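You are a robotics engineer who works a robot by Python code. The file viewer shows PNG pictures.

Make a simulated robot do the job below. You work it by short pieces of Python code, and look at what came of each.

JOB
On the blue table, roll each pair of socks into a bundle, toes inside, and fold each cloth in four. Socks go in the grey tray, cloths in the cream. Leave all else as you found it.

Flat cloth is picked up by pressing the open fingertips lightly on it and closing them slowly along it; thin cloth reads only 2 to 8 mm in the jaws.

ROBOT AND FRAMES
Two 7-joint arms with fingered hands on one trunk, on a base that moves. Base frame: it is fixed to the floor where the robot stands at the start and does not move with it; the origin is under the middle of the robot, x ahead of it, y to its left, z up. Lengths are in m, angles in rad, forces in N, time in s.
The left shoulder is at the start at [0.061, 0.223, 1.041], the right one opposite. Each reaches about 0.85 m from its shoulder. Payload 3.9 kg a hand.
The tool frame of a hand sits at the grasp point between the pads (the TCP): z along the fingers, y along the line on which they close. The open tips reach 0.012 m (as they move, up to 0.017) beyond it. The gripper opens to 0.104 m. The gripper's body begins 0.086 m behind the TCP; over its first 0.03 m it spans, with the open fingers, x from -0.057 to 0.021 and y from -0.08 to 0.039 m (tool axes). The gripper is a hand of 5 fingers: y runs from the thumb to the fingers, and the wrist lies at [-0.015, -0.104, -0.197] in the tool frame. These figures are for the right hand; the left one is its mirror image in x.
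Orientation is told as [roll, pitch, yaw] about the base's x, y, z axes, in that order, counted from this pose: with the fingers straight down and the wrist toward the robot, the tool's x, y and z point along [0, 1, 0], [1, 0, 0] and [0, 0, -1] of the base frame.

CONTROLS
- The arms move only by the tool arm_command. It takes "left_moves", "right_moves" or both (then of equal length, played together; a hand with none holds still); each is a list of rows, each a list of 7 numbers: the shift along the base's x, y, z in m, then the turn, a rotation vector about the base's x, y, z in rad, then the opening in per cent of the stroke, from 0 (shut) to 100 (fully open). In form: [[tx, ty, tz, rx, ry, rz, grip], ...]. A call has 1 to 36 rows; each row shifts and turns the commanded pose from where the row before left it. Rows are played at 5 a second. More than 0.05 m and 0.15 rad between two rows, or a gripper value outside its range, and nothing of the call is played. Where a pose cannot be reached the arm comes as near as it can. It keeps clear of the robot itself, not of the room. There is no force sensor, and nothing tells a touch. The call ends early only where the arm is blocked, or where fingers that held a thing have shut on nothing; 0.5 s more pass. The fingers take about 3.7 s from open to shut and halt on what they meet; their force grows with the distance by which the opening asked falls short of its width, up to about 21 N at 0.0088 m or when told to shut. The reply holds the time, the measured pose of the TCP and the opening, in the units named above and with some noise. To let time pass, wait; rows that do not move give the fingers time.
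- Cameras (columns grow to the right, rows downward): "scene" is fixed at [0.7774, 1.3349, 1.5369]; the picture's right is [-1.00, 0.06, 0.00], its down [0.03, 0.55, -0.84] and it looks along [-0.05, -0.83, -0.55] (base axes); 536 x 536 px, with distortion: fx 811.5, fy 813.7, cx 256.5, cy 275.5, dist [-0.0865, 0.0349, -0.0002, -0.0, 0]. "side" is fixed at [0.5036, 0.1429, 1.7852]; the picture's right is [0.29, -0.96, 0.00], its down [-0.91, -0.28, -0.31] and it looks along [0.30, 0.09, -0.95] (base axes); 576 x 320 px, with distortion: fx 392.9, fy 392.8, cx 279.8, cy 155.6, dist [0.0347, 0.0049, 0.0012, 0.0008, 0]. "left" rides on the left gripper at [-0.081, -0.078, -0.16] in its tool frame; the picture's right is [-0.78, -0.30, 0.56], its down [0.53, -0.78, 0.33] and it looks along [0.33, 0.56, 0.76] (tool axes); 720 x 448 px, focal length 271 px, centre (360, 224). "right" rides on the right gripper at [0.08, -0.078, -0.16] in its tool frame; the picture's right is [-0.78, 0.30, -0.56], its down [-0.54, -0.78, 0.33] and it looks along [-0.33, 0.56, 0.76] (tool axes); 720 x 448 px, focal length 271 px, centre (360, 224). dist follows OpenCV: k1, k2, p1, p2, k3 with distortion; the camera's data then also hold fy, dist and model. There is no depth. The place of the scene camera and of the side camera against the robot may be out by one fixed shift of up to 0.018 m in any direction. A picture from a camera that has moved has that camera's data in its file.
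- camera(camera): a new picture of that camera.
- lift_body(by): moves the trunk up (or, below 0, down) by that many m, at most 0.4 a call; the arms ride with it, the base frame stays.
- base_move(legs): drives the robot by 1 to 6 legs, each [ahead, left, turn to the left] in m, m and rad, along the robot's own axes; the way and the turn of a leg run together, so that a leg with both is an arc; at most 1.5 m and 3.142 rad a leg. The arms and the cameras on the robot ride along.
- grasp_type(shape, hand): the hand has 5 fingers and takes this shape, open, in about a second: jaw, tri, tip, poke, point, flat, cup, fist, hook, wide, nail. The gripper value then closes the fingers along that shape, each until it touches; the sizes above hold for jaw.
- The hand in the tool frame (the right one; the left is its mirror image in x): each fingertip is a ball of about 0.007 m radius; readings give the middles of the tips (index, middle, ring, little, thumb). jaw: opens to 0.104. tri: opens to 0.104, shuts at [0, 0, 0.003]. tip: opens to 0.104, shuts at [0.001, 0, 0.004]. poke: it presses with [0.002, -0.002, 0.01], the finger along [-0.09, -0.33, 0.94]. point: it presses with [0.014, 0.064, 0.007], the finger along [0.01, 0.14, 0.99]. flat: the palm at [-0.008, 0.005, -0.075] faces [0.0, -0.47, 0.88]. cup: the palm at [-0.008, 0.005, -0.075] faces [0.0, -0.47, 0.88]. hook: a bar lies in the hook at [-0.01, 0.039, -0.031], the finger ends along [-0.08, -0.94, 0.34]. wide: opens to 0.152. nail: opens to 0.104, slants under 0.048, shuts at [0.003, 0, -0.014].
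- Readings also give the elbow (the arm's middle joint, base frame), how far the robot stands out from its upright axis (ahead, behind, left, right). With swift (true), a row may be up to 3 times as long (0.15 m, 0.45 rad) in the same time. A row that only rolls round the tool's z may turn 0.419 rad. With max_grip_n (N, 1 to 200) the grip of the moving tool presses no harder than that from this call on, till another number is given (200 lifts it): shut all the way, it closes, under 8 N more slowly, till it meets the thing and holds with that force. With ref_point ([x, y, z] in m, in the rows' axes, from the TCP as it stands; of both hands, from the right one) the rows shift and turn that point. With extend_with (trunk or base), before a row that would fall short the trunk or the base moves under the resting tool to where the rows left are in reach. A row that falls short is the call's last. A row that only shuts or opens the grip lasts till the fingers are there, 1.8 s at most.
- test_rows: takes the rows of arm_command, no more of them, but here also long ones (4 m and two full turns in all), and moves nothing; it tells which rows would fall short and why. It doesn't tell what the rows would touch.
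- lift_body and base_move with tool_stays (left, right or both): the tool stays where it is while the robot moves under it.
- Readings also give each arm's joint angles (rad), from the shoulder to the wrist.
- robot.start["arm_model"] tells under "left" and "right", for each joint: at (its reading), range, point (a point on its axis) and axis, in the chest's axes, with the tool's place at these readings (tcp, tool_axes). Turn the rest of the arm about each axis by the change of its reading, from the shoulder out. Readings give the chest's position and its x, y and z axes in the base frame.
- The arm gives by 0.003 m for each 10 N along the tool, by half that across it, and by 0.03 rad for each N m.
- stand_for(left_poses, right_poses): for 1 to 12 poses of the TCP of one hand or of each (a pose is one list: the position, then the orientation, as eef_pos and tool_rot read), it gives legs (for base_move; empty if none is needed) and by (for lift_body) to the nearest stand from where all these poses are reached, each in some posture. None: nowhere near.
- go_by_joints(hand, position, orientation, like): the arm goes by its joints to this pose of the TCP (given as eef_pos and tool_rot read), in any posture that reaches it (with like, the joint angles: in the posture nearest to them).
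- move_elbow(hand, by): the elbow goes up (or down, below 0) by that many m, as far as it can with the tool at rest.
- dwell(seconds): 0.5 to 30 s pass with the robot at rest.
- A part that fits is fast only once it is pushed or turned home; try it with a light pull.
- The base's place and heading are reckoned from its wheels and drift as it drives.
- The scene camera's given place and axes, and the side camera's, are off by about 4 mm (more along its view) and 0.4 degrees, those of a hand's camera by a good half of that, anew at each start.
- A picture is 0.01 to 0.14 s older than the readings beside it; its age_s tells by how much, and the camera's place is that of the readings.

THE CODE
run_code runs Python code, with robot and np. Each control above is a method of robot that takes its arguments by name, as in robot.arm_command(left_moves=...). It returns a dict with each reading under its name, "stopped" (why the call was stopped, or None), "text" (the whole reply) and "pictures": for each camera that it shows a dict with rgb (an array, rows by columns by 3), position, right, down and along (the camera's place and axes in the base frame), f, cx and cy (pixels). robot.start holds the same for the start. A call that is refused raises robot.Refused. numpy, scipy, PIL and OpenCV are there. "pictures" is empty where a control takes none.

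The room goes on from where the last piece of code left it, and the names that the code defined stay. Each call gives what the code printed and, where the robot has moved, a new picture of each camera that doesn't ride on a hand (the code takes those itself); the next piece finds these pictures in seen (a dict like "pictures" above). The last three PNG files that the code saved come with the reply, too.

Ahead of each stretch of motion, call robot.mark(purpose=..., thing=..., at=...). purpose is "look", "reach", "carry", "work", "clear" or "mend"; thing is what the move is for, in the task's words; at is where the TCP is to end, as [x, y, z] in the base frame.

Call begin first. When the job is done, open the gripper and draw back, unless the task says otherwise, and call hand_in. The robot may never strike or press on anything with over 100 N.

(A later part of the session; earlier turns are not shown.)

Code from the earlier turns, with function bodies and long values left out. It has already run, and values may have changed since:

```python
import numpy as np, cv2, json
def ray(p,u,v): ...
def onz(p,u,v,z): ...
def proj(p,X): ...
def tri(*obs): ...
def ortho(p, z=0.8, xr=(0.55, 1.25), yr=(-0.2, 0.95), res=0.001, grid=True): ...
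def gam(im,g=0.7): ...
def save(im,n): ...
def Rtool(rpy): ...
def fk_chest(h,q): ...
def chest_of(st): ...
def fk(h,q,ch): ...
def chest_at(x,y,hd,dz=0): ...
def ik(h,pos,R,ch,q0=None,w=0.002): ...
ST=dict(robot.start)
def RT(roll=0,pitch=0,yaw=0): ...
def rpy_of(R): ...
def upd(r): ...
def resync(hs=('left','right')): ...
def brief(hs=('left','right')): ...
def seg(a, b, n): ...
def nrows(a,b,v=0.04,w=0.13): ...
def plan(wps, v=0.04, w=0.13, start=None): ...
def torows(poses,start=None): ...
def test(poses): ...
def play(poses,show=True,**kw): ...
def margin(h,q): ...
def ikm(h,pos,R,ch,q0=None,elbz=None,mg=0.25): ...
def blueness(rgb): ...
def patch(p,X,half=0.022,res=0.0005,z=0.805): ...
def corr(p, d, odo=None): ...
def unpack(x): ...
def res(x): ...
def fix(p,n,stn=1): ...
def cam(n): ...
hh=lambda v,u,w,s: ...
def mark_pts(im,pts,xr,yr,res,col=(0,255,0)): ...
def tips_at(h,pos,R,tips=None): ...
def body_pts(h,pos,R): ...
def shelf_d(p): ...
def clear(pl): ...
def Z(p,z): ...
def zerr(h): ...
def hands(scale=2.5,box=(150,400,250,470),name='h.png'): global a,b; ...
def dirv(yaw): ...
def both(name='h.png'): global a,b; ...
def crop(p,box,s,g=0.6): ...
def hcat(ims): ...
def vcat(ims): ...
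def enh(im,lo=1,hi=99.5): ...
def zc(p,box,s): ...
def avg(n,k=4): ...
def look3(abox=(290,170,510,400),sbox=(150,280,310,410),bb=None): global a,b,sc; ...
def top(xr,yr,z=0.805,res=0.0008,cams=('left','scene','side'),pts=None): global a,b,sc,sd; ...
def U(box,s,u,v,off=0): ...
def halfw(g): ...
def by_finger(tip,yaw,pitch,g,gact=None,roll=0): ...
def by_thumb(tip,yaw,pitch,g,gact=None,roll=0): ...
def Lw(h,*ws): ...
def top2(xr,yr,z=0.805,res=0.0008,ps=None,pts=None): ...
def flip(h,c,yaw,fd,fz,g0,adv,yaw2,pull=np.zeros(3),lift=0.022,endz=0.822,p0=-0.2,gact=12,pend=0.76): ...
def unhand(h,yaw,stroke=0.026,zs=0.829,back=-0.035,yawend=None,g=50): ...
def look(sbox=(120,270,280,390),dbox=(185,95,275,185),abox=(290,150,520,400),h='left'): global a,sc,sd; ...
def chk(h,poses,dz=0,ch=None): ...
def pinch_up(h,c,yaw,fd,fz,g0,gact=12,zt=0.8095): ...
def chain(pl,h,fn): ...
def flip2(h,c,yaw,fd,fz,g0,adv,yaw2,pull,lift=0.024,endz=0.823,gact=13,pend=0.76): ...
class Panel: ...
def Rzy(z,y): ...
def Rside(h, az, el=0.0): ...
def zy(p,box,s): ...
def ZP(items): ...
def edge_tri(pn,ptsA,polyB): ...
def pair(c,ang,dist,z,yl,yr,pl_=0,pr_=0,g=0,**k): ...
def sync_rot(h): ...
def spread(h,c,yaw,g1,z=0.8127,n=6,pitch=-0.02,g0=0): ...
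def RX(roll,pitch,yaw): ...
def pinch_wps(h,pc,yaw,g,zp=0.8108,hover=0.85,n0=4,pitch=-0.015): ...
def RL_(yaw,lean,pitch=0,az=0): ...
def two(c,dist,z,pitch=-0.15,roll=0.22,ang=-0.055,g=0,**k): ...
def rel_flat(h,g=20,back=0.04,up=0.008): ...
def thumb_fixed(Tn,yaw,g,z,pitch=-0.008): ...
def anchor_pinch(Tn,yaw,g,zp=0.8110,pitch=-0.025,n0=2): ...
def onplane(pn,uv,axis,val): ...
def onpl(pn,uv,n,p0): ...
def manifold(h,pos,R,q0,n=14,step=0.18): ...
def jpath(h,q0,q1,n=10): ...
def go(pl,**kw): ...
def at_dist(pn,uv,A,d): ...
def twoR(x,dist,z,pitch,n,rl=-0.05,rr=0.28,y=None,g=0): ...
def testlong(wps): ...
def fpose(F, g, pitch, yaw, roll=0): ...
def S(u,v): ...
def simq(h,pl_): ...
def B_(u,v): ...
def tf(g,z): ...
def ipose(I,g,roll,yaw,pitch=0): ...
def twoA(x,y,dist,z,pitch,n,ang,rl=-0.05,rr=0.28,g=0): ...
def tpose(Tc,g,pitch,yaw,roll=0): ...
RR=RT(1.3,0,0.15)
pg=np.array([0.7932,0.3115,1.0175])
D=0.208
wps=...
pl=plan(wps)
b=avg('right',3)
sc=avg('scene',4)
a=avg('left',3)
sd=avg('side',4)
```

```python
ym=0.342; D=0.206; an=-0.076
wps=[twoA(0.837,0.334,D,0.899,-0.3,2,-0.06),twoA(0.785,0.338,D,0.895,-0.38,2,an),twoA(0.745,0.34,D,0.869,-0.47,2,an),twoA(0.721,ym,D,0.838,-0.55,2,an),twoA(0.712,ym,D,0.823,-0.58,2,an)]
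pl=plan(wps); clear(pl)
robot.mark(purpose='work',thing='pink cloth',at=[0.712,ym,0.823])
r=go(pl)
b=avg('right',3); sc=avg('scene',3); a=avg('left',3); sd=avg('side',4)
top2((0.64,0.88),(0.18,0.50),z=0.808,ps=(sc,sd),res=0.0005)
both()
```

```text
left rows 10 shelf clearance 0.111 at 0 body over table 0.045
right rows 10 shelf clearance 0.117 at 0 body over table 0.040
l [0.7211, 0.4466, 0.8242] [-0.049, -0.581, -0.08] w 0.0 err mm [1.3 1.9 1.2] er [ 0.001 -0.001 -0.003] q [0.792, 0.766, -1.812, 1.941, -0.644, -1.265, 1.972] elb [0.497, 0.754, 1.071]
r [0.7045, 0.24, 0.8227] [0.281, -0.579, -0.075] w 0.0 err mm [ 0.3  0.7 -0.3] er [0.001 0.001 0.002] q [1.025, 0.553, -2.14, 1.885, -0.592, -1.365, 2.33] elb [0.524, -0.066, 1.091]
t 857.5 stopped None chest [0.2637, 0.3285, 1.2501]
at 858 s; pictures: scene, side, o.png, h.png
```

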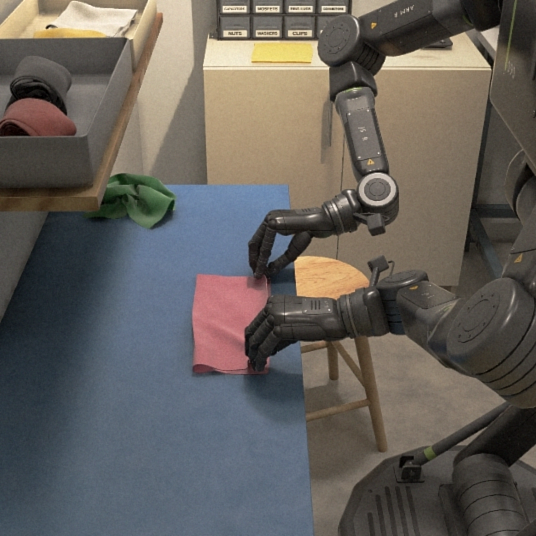

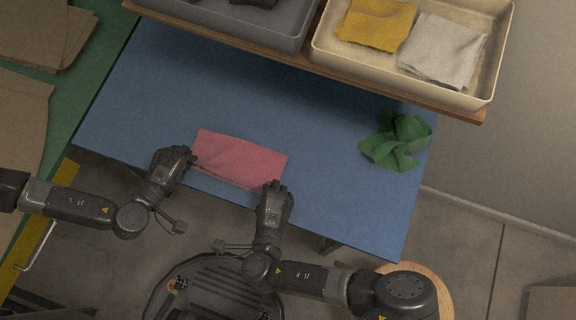

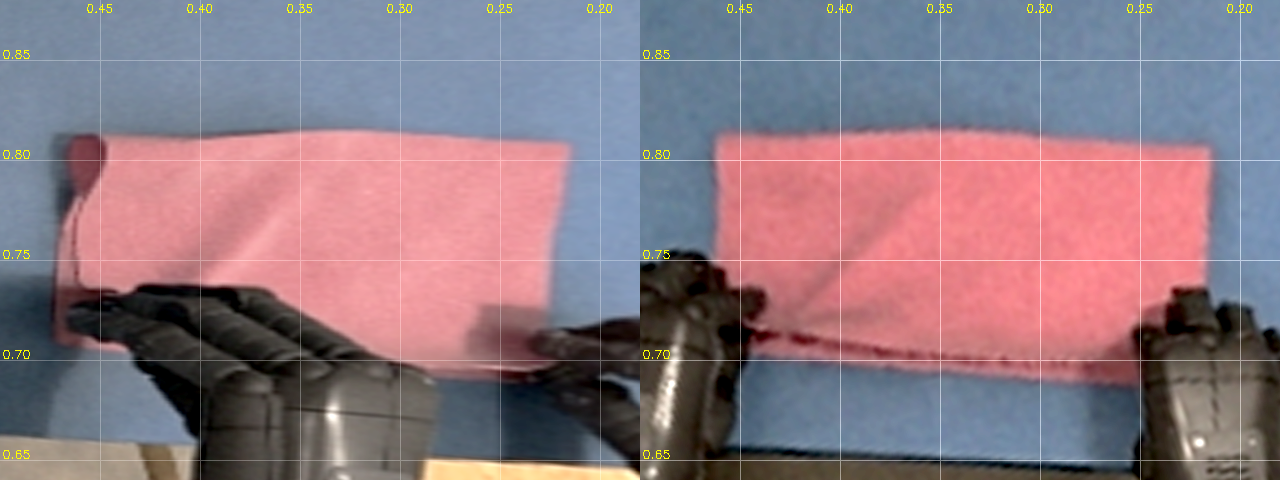

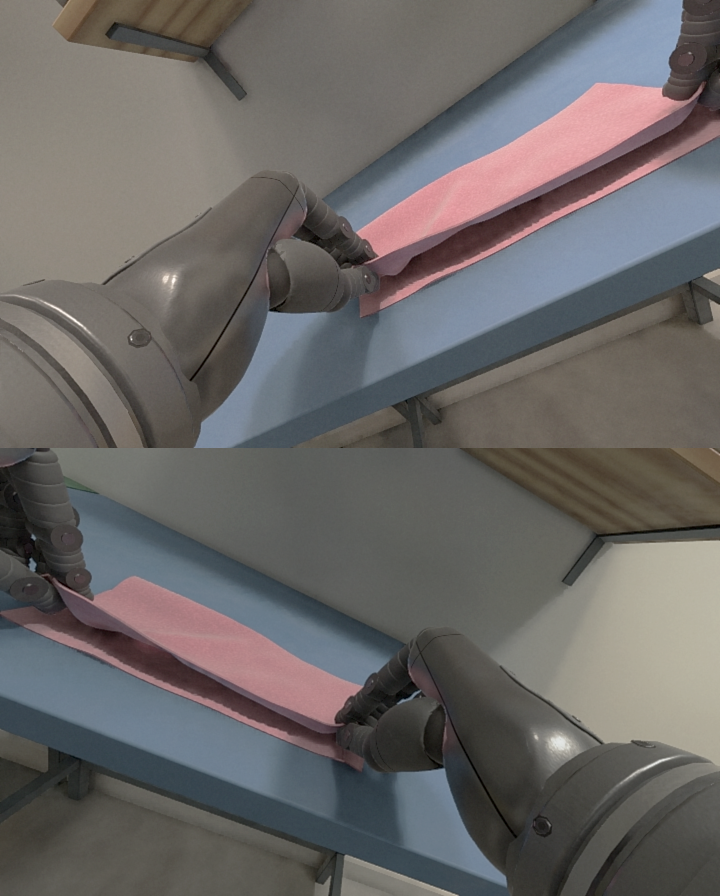

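```python
rl_=rel_flat('left'); rr_=rel_flat('right')
wps=[{'left':rl_[0],'right':rr_[0],'n':5},{'left':rl_[1],'right':rr_[1],'n':3},
     {'left':((0.70,0.51,0.89),RT(-0.3,-0.45,-0.08),22),'right':((0.685,0.22,0.90),RT(0.2,-0.5,0.25),28),'n':3},
     {'left':((0.80,0.60,0.93),RT(-0.8,-0.2,-0.15),22),'right':((0.745,0.25,0.93),RT(0.05,-0.4,0.95),40),'n':6}]
pl=plan(wps); clear(pl); ch=chest_of(ST)
robot.mark(purpose='clear',thing='pink cloth',at=[0.745,0.25,0.93])
r=go(pl)
b=avg('right',3); sc=avg('scene',4); a=avg('left',3); sd=avg('side',4)
top2((0.66,0.86),(0.18,0.50),z=0.806,ps=(a,b,sd),res=0.0006)
zp=ZP([(a,(420,220,660,410),3),(b,(160,160,370,430),3)])
```

```text
left rows 17 shelf clearance 0.150 at 16 body over table 0.046
right rows 17 shelf clearance 0.137 at 16 body over table 0.041
l [0.8017, 0.6021, 0.9301] [-0.801, -0.204, -0.154] w 0.0238 err mm [1.7 2.1 0.1] er [-0.002 -0.004 -0.004] q [0.641, 1.168, -1.005, 1.478, -0.6, 0.496, 2.545] elb [0.422, 0.839, 1.141]
r [0.7462, 0.2504, 0.9298] [0.051, -0.4, 0.955] w 0.041 err mm [ 1.2  0.4 -0.2] er [0.001 0.001 0.005] q [1.539, 0.77, -2.122, 1.84, -0.483, -0.077, 1.953] elb [0.528, -0.124, 1.231]
t 862.1 stopped None chest [0.2644, 0.3294, 1.2499]
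at 862 s; pictures: scene, side, o.png, h.png
```

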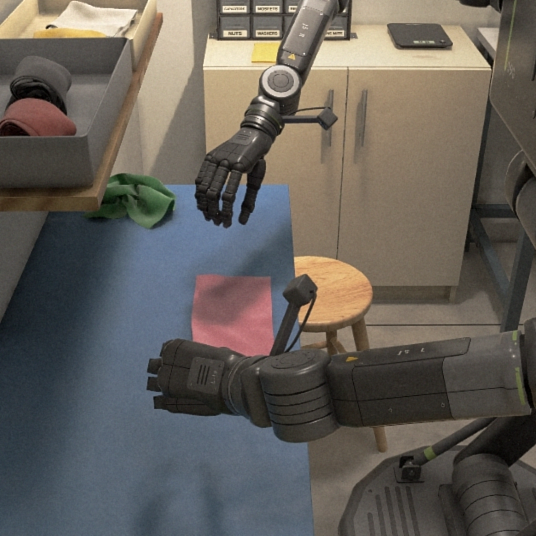

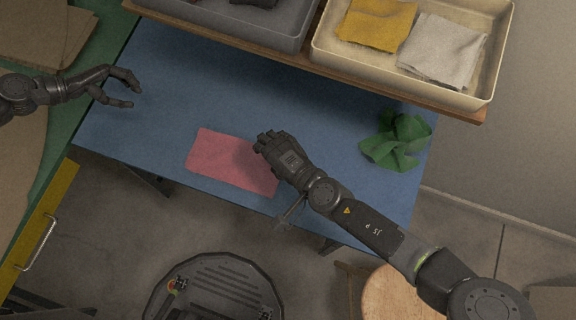

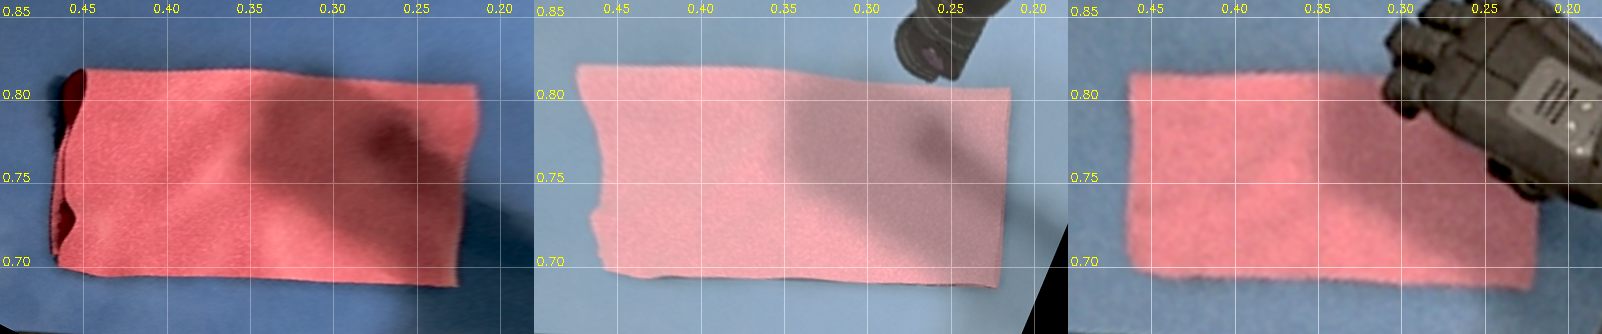

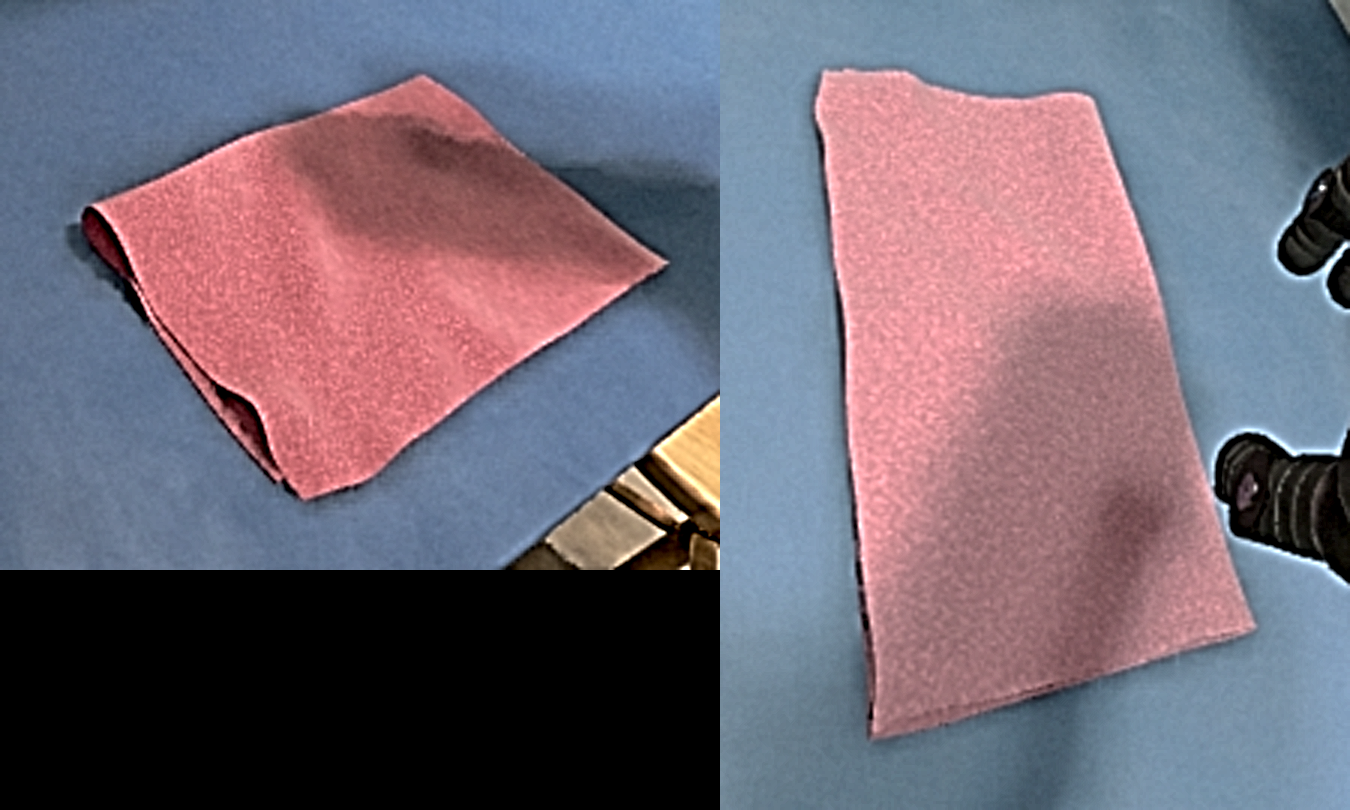

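```python
yw=1.53; c=np.array([0.7425,0.3415]); g=46; zp_=0.8098
Rp=RT(0,0.0,yw)
wps=Lw('right',(((0.745,0.325,0.875),RT(0,-0.13,1.42),g),5),((Z(c,0.835),Rp,g),2),((Z(c,0.818),Rp,g),1),((Z(c,zp_),Rp,g),2),((Z(c,zp_),Rp,g),1),((Z(c,zp_),Rp,0),13),((Z(c,zp_),Rp,0),2),((Z(c,0.845),RT(0,-0.02,yw),0),3))
pl=plan(wps); clear(pl); ch=chest_of(ST)
print(simq('right',pl['right'])[::6])
robot.mark(purpose='reach',thing='pink cloth middle',at=list(Z(c,zp_)))
r=go(pl)
b=avg('right',3); sc=avg('scene',3); a=avg('left',3); sd=avg('side',3)
zp=ZP([(a,(420,170,660,410),3),(b,(170,150,480,448),3)]); print(ST['right_fingertips'])
```

```text
right rows 29 shelf clearance 0.086 at 28 body over table 0.031
[array([ 1.57,  0.68, -2.16,  1.77, -0.48, -0.01,  1.95]), array([ 1.54,  0.17, -2.29,  1.29, -0.55,  0.41,  1.94]), array([ 1.47,  0.16, -2.28,  1.23, -0.56,  0.41,  1.9 ]), array([ 1.47,  0.16, -2.28,  1.23, -0.56,  0.41,  1.9 ]), array([ 1.47,  0.16, -2.28,  1.23, -0.56,  0.41,  1.9 ])]
r [0.7431, 0.3423, 0.8443] [0.005, -0.019, 1.531] w 0.0078 err mm [ 0.6  0.8 -0.7] er [-0.001  0.005  0.001] q [1.506, 0.225, -2.19, 1.319, -0.71, 0.449, 2.037] elb [0.611, 0.031, 1.217]
t 868.7 stopped None chest [0.2647, 0.3303, 1.2504]
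[[0.0061, 0.0084, 0.0026], [-0.0109, 0.0098, 0.0026], [-0.0283, 0.0048, -0.0011], [-0.043, 0.0076, -0.0122], [0.0015, -0.0046, 0.0009]]
at 869 s; pictures: scene, side, h.png
```

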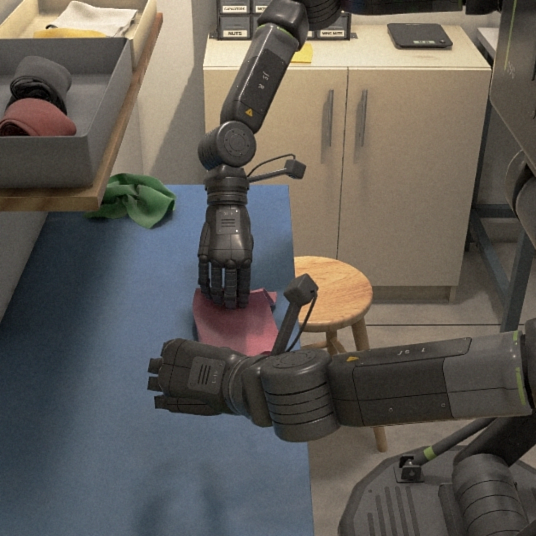

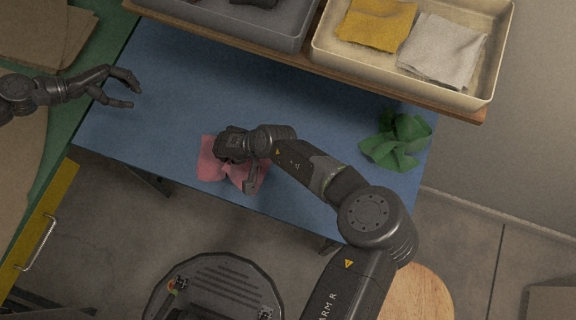

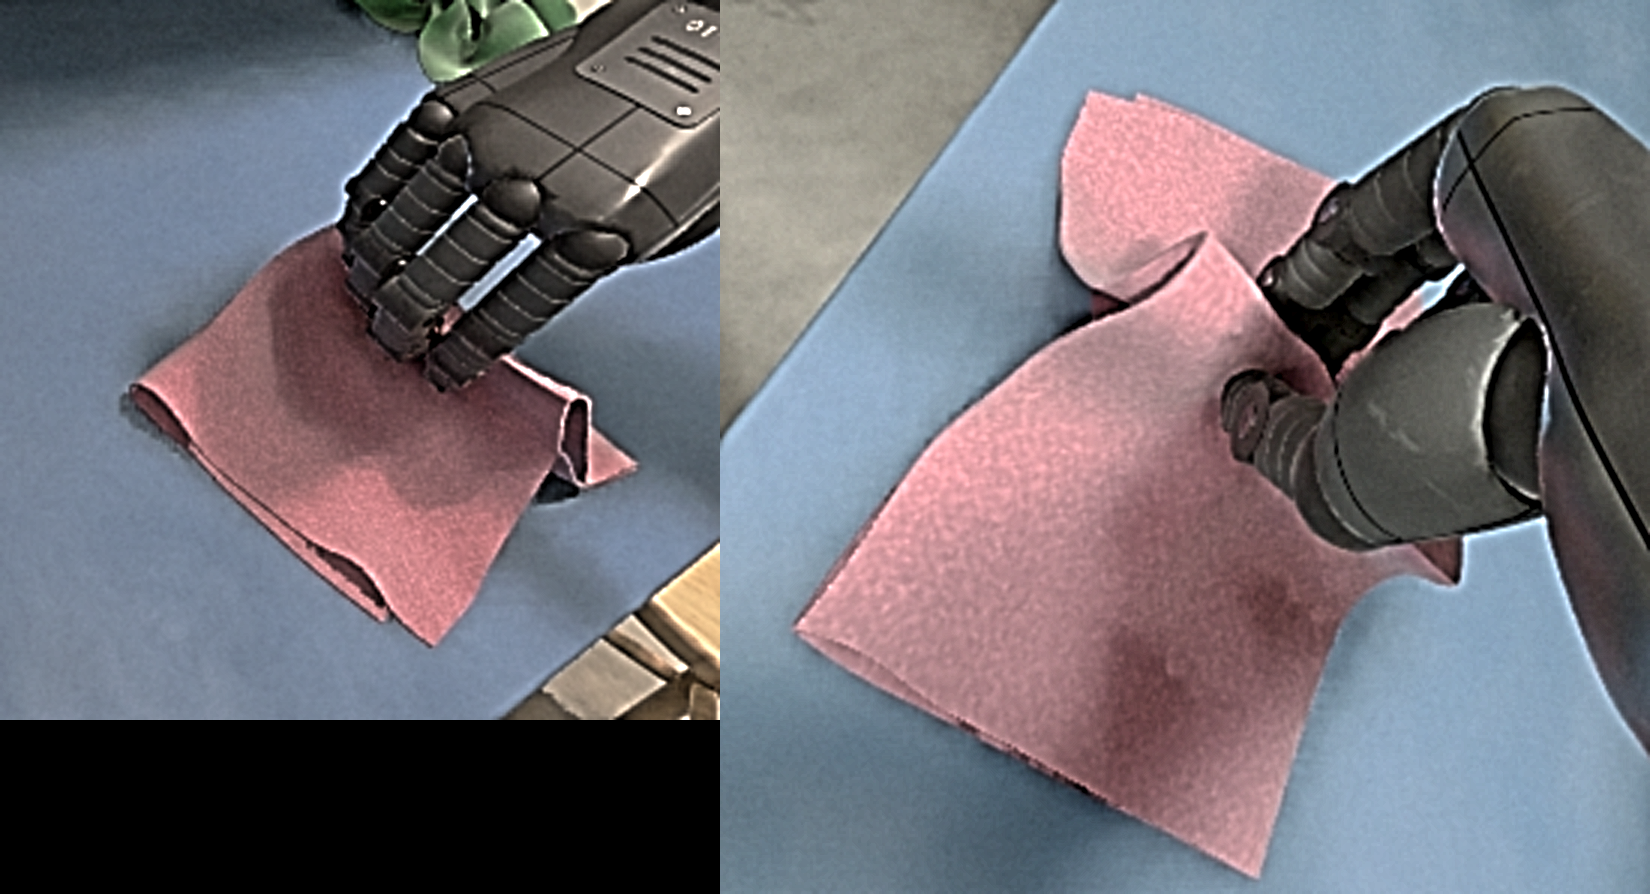

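```python
wps=Lw('right',(((0.745,0.338,0.92),RT(0,-0.12,1.48),0),3),(((0.752,0.315,0.985),RT(0,-0.38,1.12),0),4),(((0.76,0.28,1.05),RT(0,-0.38,0.6),0),4),(((0.77,0.23,1.11),RT(0,-0.16,-0.02),0),5))
pl=plan(wps); clear(pl); ch=chest_of(ST)
print(simq('right',pl['right'])[::3])
robot.mark(purpose='carry',thing='pink cloth',at=[0.77,0.23,1.11])
r=go(pl)
for i in range(8): cam('right')
b=avg('right',3); sc=avg('scene',4); a=avg('left',3); sd=avg('side',3)
zp=ZP([(b,(220,200,440,410),3),(sc,(180,70,275,210),5),(a,(630,40,720,180),5)])
```

```text
right rows 17 shelf clearance 0.053 at 16 body over table 0.092
[array([ 1.55,  0.27, -2.18,  1.38, -0.7 ,  0.43,  2.05]), array([ 1.66,  0.41, -2.15,  1.58, -0.66,  0.32,  2.12]), array([ 1.75,  0.56, -2.21,  1.81, -0.6 , -0.03,  2.22]), array([ 1.98,  0.56, -2.32,  2.05,  0.11, -0.47,  1.86]), array([ 2.14,  0.5 , -2.32,  2.13,  0.52, -0.74,  1.86]), array([ 2.28,  0.41, -2.31,  2.08,  0.95, -0.88,  1.85])]
r [0.7705, 0.2311, 1.1093] [0.0, -0.159, -0.017] w 0.0067 err mm [ 0.5  1.1 -0.7] er [0.    0.001 0.003] q [2.337, 0.361, -2.33, 2.047, 1.098, -0.904, 1.847] elb [0.522, -0.01, 1.456]
t 873.5 stopped None chest [0.2641, 0.33, 1.2501]
at 874 s; pictures: scene, side, h.png
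```

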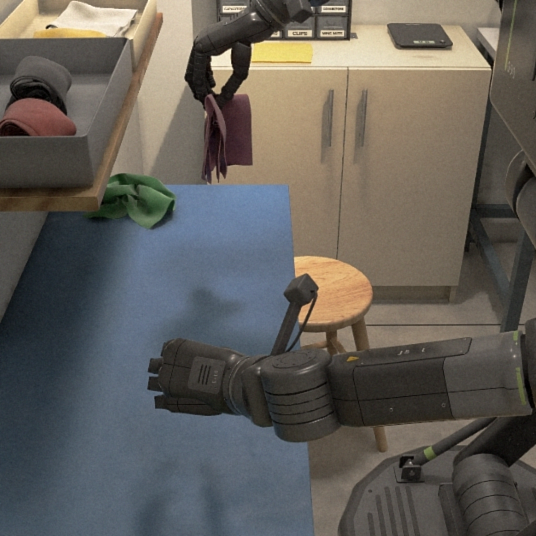

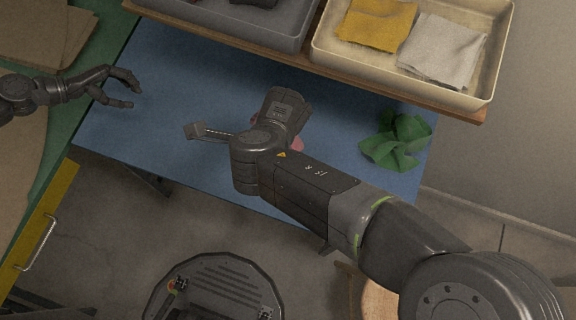

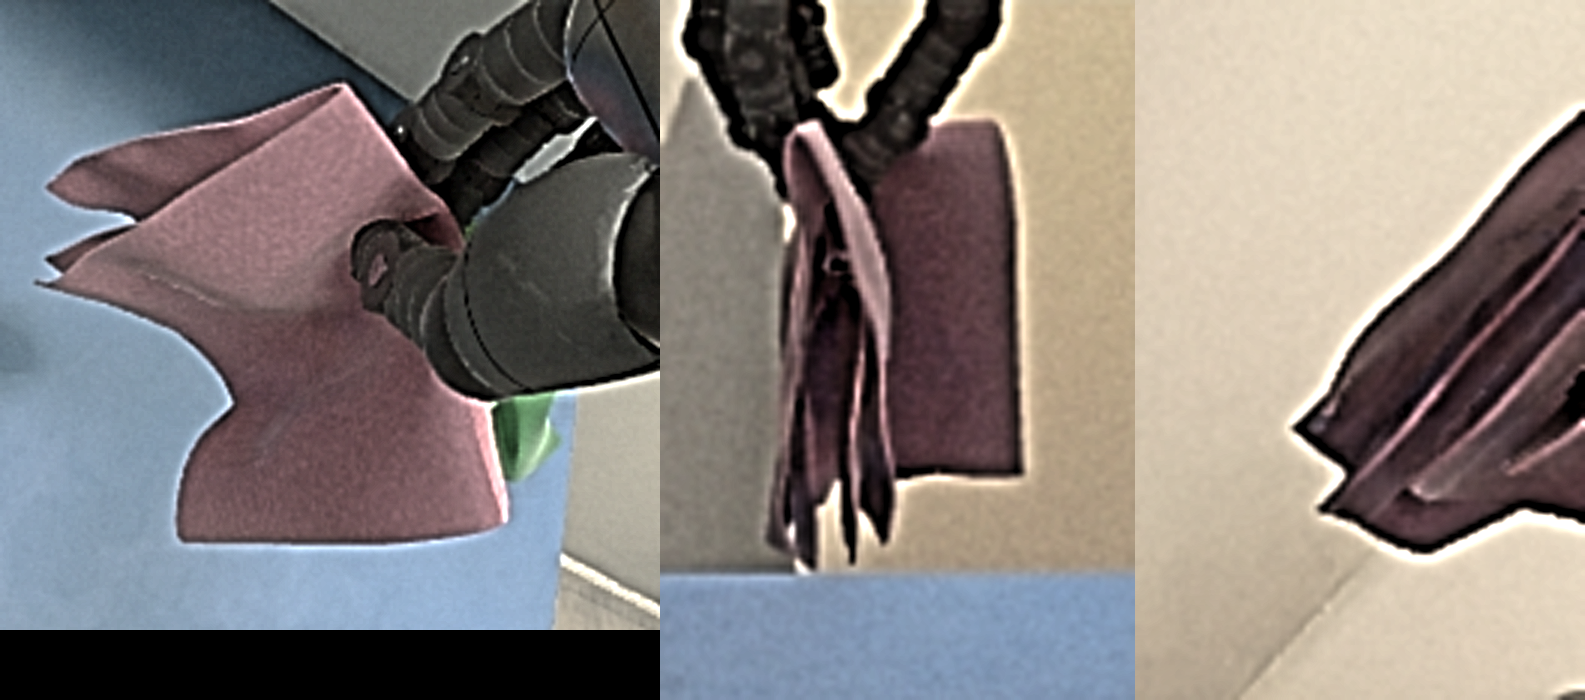

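```python
for nm,u,v in [('TR',(507,522),(1000,122)),('BR',(180,542),(1023,475)),('TL',(342,84),(805,122)),('BL near outer',(36,283),(888,545)),('BL near inner',(47,260),(852,565)),('BL far',(47,187),(805,570)),('BL far outer',(47,187),(772,548))]:
    print(nm,zp.tri(u,v))
```

```text
TR (array([0.7224, 0.1829, 1.1025]), [0.0011, 0.0011])
BR (array([0.716 , 0.2158, 1.0019]), [0.0004, 0.0004])
TL (array([0.7787, 0.2663, 1.1344]), [0.0001, 0.0001])
BL near outer (array([0.759 , 0.2872, 1.0152]), [0.0003, 0.0003])
BL near inner (array([0.7691, 0.2869, 1.0088]), [0.0001, 0.0001])
BL far (array([0.7843, 0.2984, 1.0145]), [0.0019, 0.0019])
BL far outer (array([0.7885, 0.2974, 1.0182]), [0.0037, 0.0037])
at 874 s; pictures: none, as the robot has not moved
```

```python
yy=0.122; ro=-0.2
wps=Lw('right',(((0.78,0.165,1.21),RT(-0.1,-0.16,0.0),0),3),
 (((0.81,yy+0.005,1.275),RT(ro,-0.15,0.0),0),3),
 (((0.845,yy,1.285),RT(ro,-0.12,0.0),0),2),
 (((0.895,yy,1.275),RT(ro,-0.08,0.0),0),3),
 (((0.935,yy,1.25),RT(ro,-0.08,0.0),0),3),
 (((0.97,yy,1.225),RT(ro,-0.1,0.0),0),3),
 (((1.0,yy,1.208),RT(ro,-0.14,0.0),0),3),
 (((1.018,yy,1.193),RT(ro,-0.16,0.0),0),3))
pl=plan(wps); ch=chest_of(ST); print(simq('right',pl['right'])[::4])
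robot.mark(purpose='carry',thing='pink cloth',at=[1.018,yy,1.193])
r=go(pl)
b=avg('right',3); sd=avg('side',4); sc=avg('scene',3)
top2((0.85,1.09),(-0.02,0.22),z=1.172,res=0.0004,ps=(b,sd))
save(zy(b,(100,150,520,448),3),'h.png'); save(zy(sc,(20,0,170,60),6),'g.png')
```

```text
[array([ 2.4 ,  0.42, -2.32,  2.03,  1.21, -0.92,  1.68]), array([ 2.56,  0.52, -2.29,  1.81,  1.54, -1.02,  1.12]), array([ 2.44,  0.44, -2.25,  1.46,  1.68, -1.06,  0.82]), array([ 2.27,  0.33, -2.23,  1.16,  1.72, -1.04,  0.67]), array([ 2.12,  0.25, -2.22,  0.95,  1.72, -0.97,  0.59]), array([ 2.02,  0.18, -2.22,  0.77,  1.71, -0.9 ,  0.54])]
r [1.019, 0.123, 1.1927] [-0.203, -0.161, 0.002] w 0.0067 err mm [ 1.   1.  -0.3] er [-0.003 -0.001  0.002] q [1.941, 0.19, -2.068, 0.726, 1.562, -0.93, 0.531] elb [0.597, 0.044, 1.358]
t 879.2 stopped None chest [0.2652, 0.33, 1.2502]
at 879 s; pictures: scene, side, o.png, h.png, g.png
```

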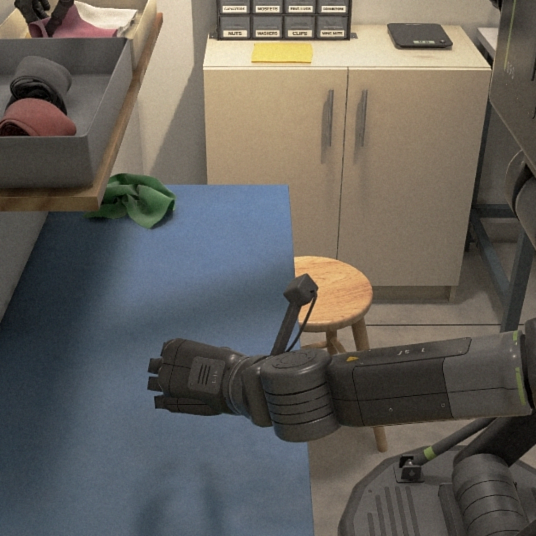

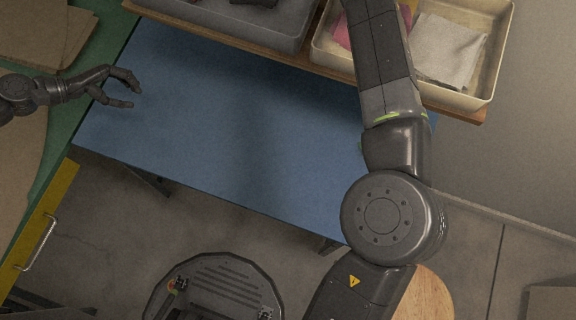

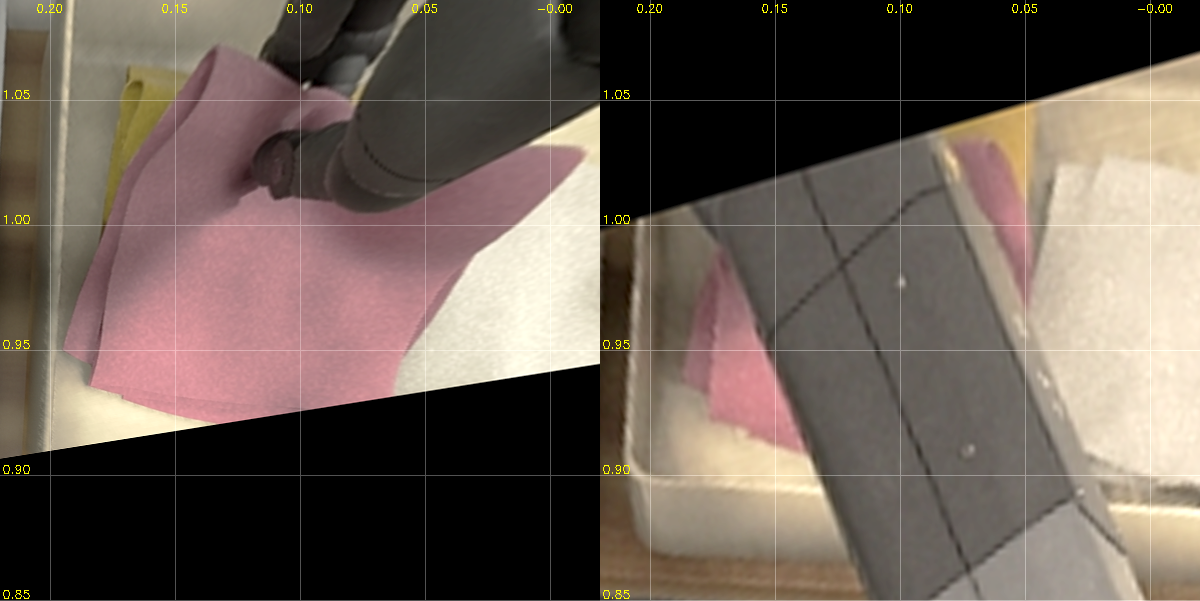

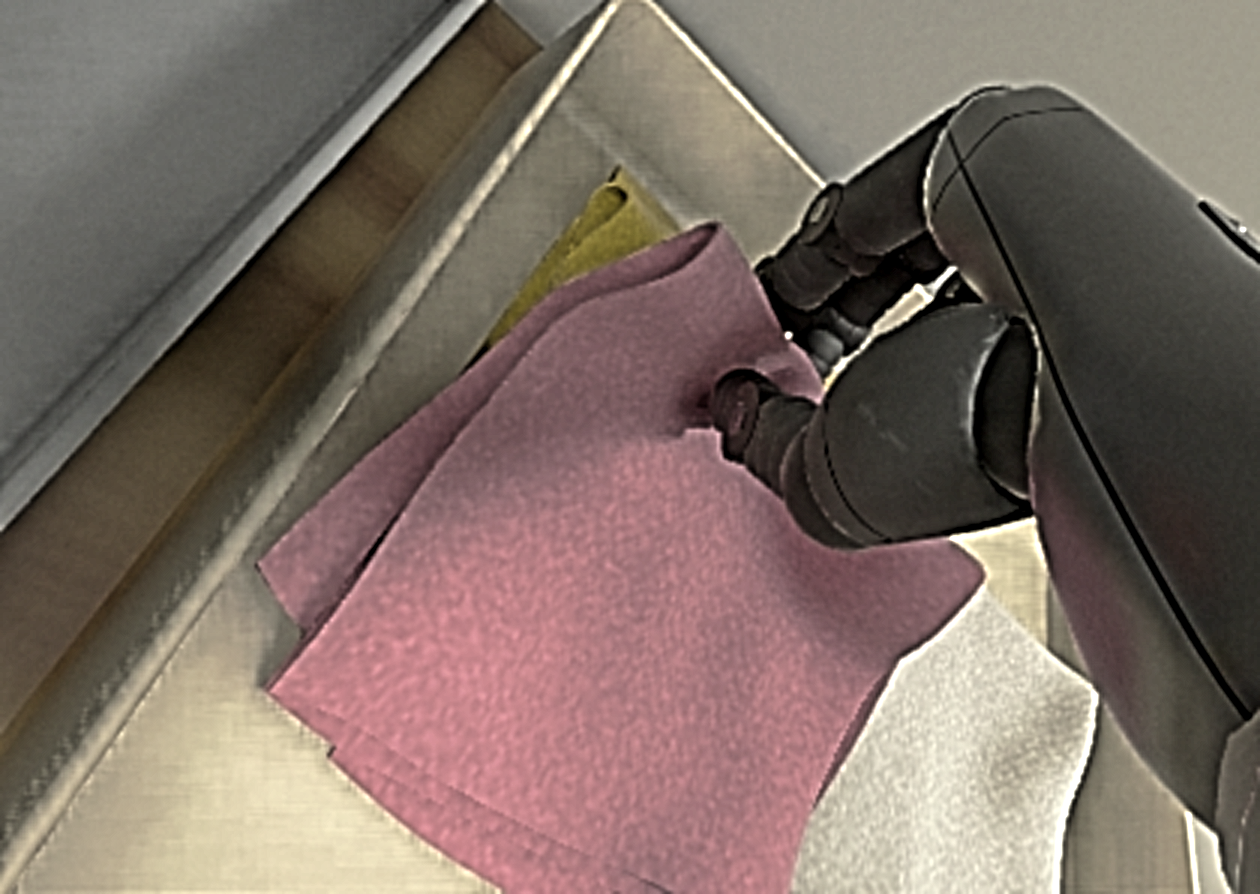

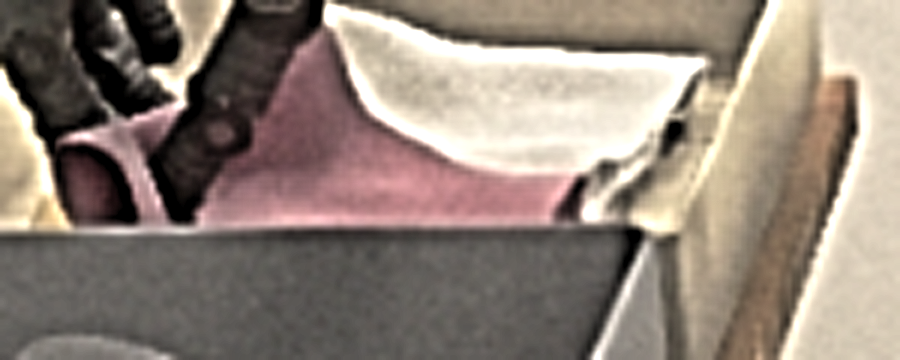

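```python
wps=Lw('right',(((1.021,yy,1.187),RT(-0.1,-0.16,0.05),0),2),(((1.032,yy,1.189),RT(-0.05,-0.25,0.05),22),5),(((1.036,yy,1.2),RT(0,-0.36,0.05),22),2),(((1.04,yy,1.216),RT(0,-0.45,0.05),20),2),
   (((1.0,0.09,1.255),RT(0,-0.32,0.03),22),2),(((0.91,0.0,1.275),RT(0,-0.2,0.0),26),4))
pl=plan(wps)
robot.mark(purpose='clear',thing='pink cloth',at=[0.91,0.0,1.275])
r=go(pl)
b=avg('right',5); sd=avg('side',6); sc=avg('scene',5)
top2((0.85,1.09),(-0.02,0.22),z=1.172,res=0.0004,ps=(b,sd))
zp=ZP([(b,(80,80,400,330),4),(sc,(20,0,170,60),4)])
```

```text
r [0.9105, 0.0004, 1.2744] [0.004, -0.199, 0.003] w 0.0267 err mm [ 0.5  0.4 -0.6] er [0.004 0.001 0.004] q [2.197, 0.764, -1.974, 1.285, 1.607, -0.972, 0.499] elb [0.489, -0.12, 1.389]
t 883.2 stopped None chest [0.2644, 0.3287, 1.2495]
at 883 s; pictures: scene, side, o.png, h.png
```

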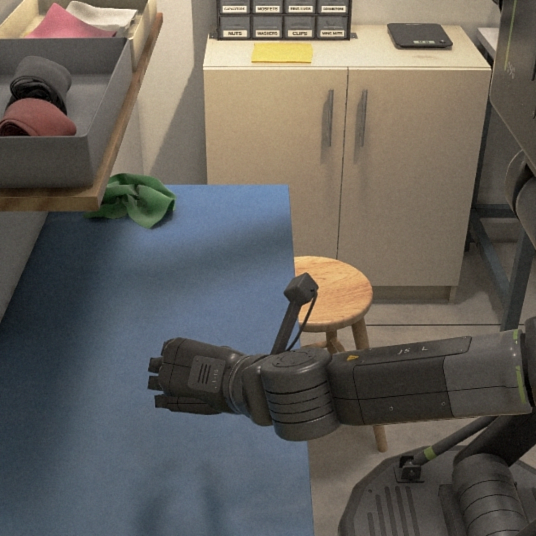

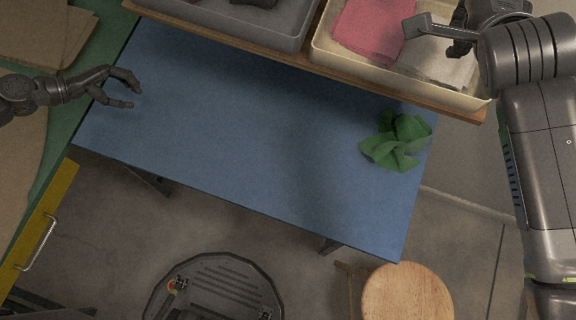

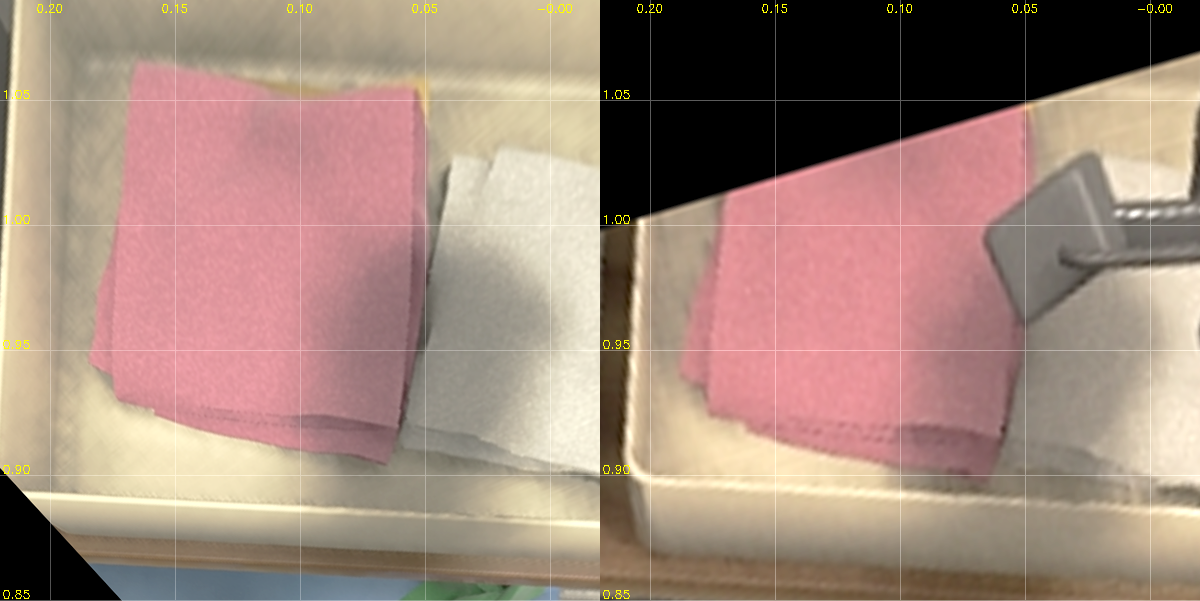

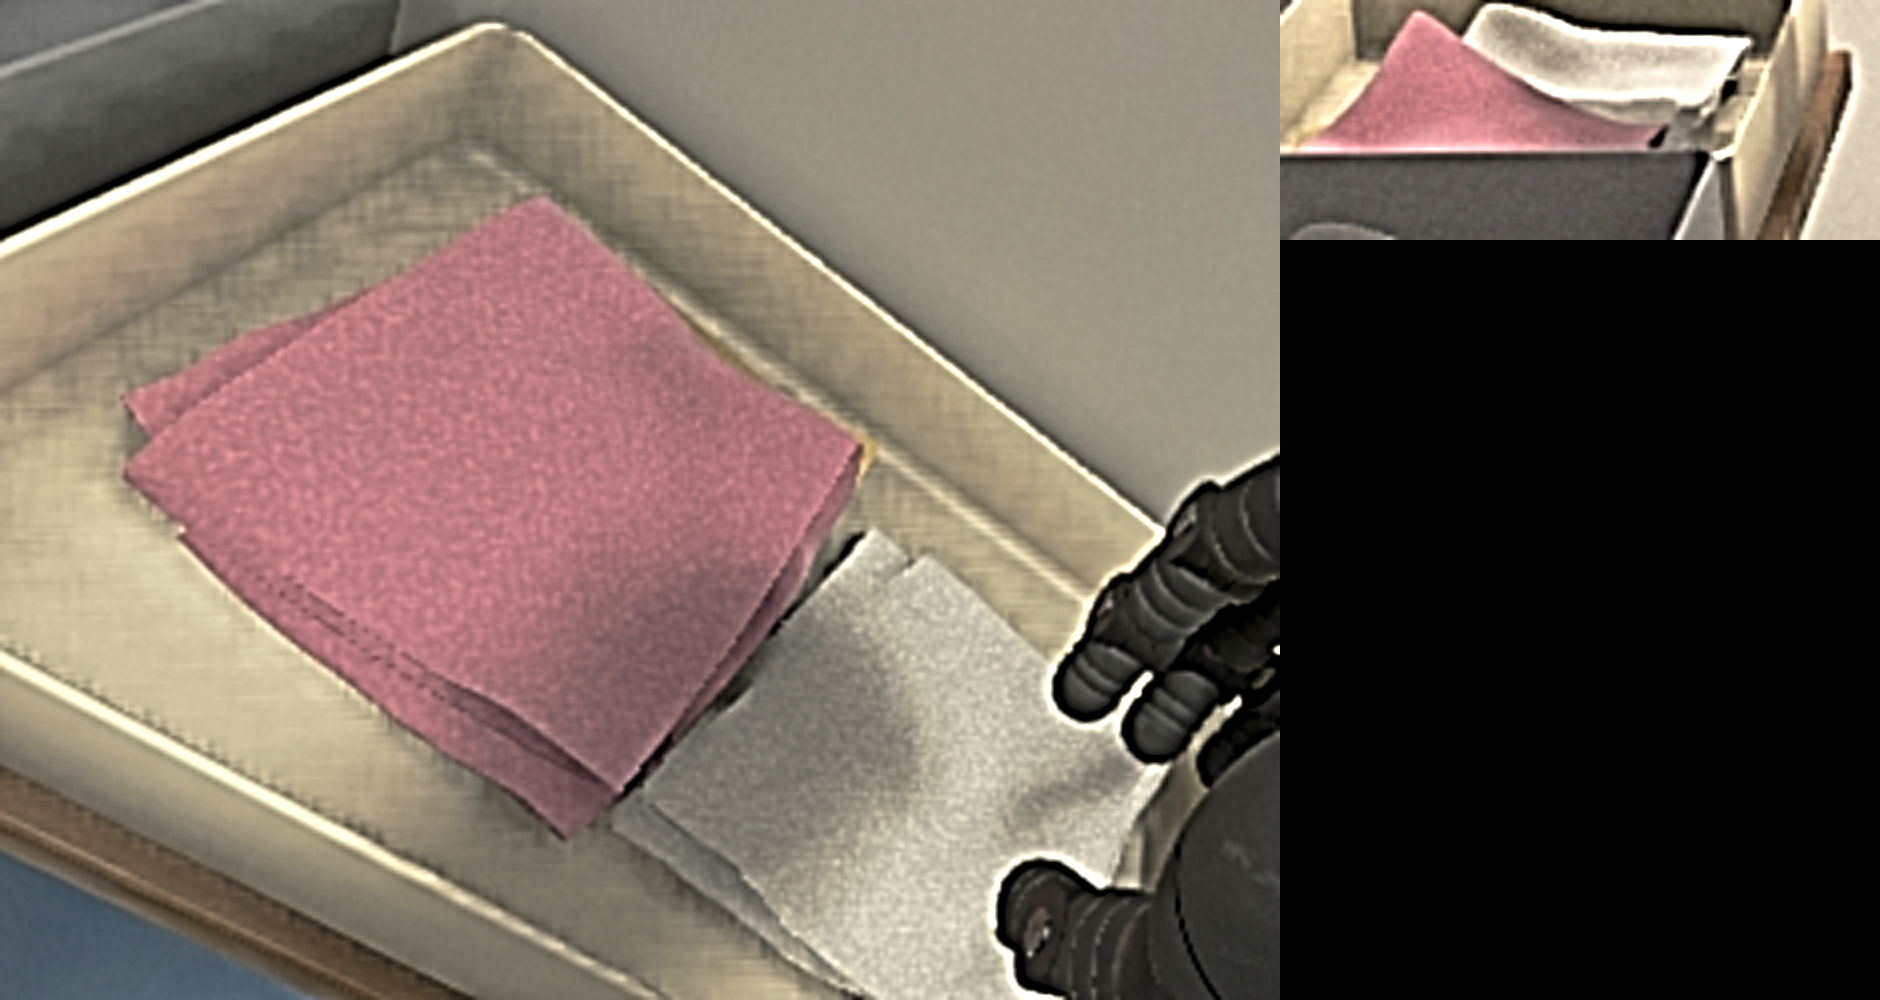

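```python
print('pink cone',zp.tri((862,447),(1417,12)))
edge_tri(zp,[(820,500),(770,570),(720,650),(622,790)],[(1417,12),(1470,45),(1530,90),(1600,118),(1665,125)])
edge_tri(zp,[(800,415),(750,378),(700,335)],[(1417,12),(1390,55),(1360,100),(1320,140)])
print('white cone',zp.tri((1165,765),(1490,8)))
print([zp.z((1490,8),z).round(3) for z in (1.17,1.18,1.19)])
```

```text
pink cone (array([1.0144, 0.0574, 1.2104]), [0.0002, 0.0002])
(820, 500) [1457.   37.] (array([0.9998, 0.0588, 1.2006]), [0.0001, 0.0001])
(770, 570) [1505.   71.] (array([0.9826, 0.0593, 1.1869]), [0.0001, 0.0001])
(720, 650) [1559.  102.] (array([0.9629, 0.0585, 1.1743]), [0.0002, 0.0002])
(622, 790) [1662.  125.] (array([0.9233, 0.0603, 1.1647]), [0.0001, 0.0001])
(800, 415) [1392.   51.] (array([1.0222, 0.0745, 1.1999]), [0.0, 0.0])
(750, 378) [1391.   53.] (array([1.0197, 0.0901, 1.2034]), [0.0, 0.0])
(700, 335) [1404.   34.] (array([1.0112, 0.1046, 1.2144]), [0.0, 0.0])
white cone (array([ 1.0082, -0.0781,  1.1761]), [0.0007, 0.0007])
[array([ 1.013, -0.104,  1.17 ]), array([ 1.006, -0.065,  1.18 ]), array([ 1.   , -0.025,  1.19 ])]
at 883 s; pictures: none, as the robot has not moved
```

```python
Rr=RT(0,-0.2,0.0)
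wps=Lw('right',(((0.975,0.055,1.245),Rr,8),3),(((1.0,0.068,1.222),Rr,6),2),(((1.009,0.067,1.197),Rr,6),2),(((1.021,0.065,1.178),Rr,6),2),(((1.021,0.065,1.178),Rr,6),4),(((1.018,0.064,1.21),RT(0,-0.25,0),8),2),(((0.98,0.04,1.25),RT(0,-0.25,0),14),2),(((0.88,0.0,1.265),RT(0,-0.18,0.0),24),3))
pl=plan(wps)
robot.mark(purpose='work',thing='pink cloth',at=[1.021,0.065,1.178])
r=go(pl)
b=avg('right',5); sd=avg('side',6); sc=avg('scene',5)
zp=ZP([(b,(80,60,400,310),4),(sc,(20,0,170,60),4)])
```

```text
r [0.8807, 0.0, 1.2643] [0.0, -0.181, 0.0] w 0.0246 err mm [ 0.7  0.  -0.7] er [ 0.    -0.001  0.   ] q [2.262, 0.836, -2.032, 1.433, 1.583, -0.977, 0.576] elb [0.467, -0.136, 1.391]
t 887.7 stopped None chest [0.2643, 0.3287, 1.2499]
at 888 s; pictures: scene, side, h.png
```

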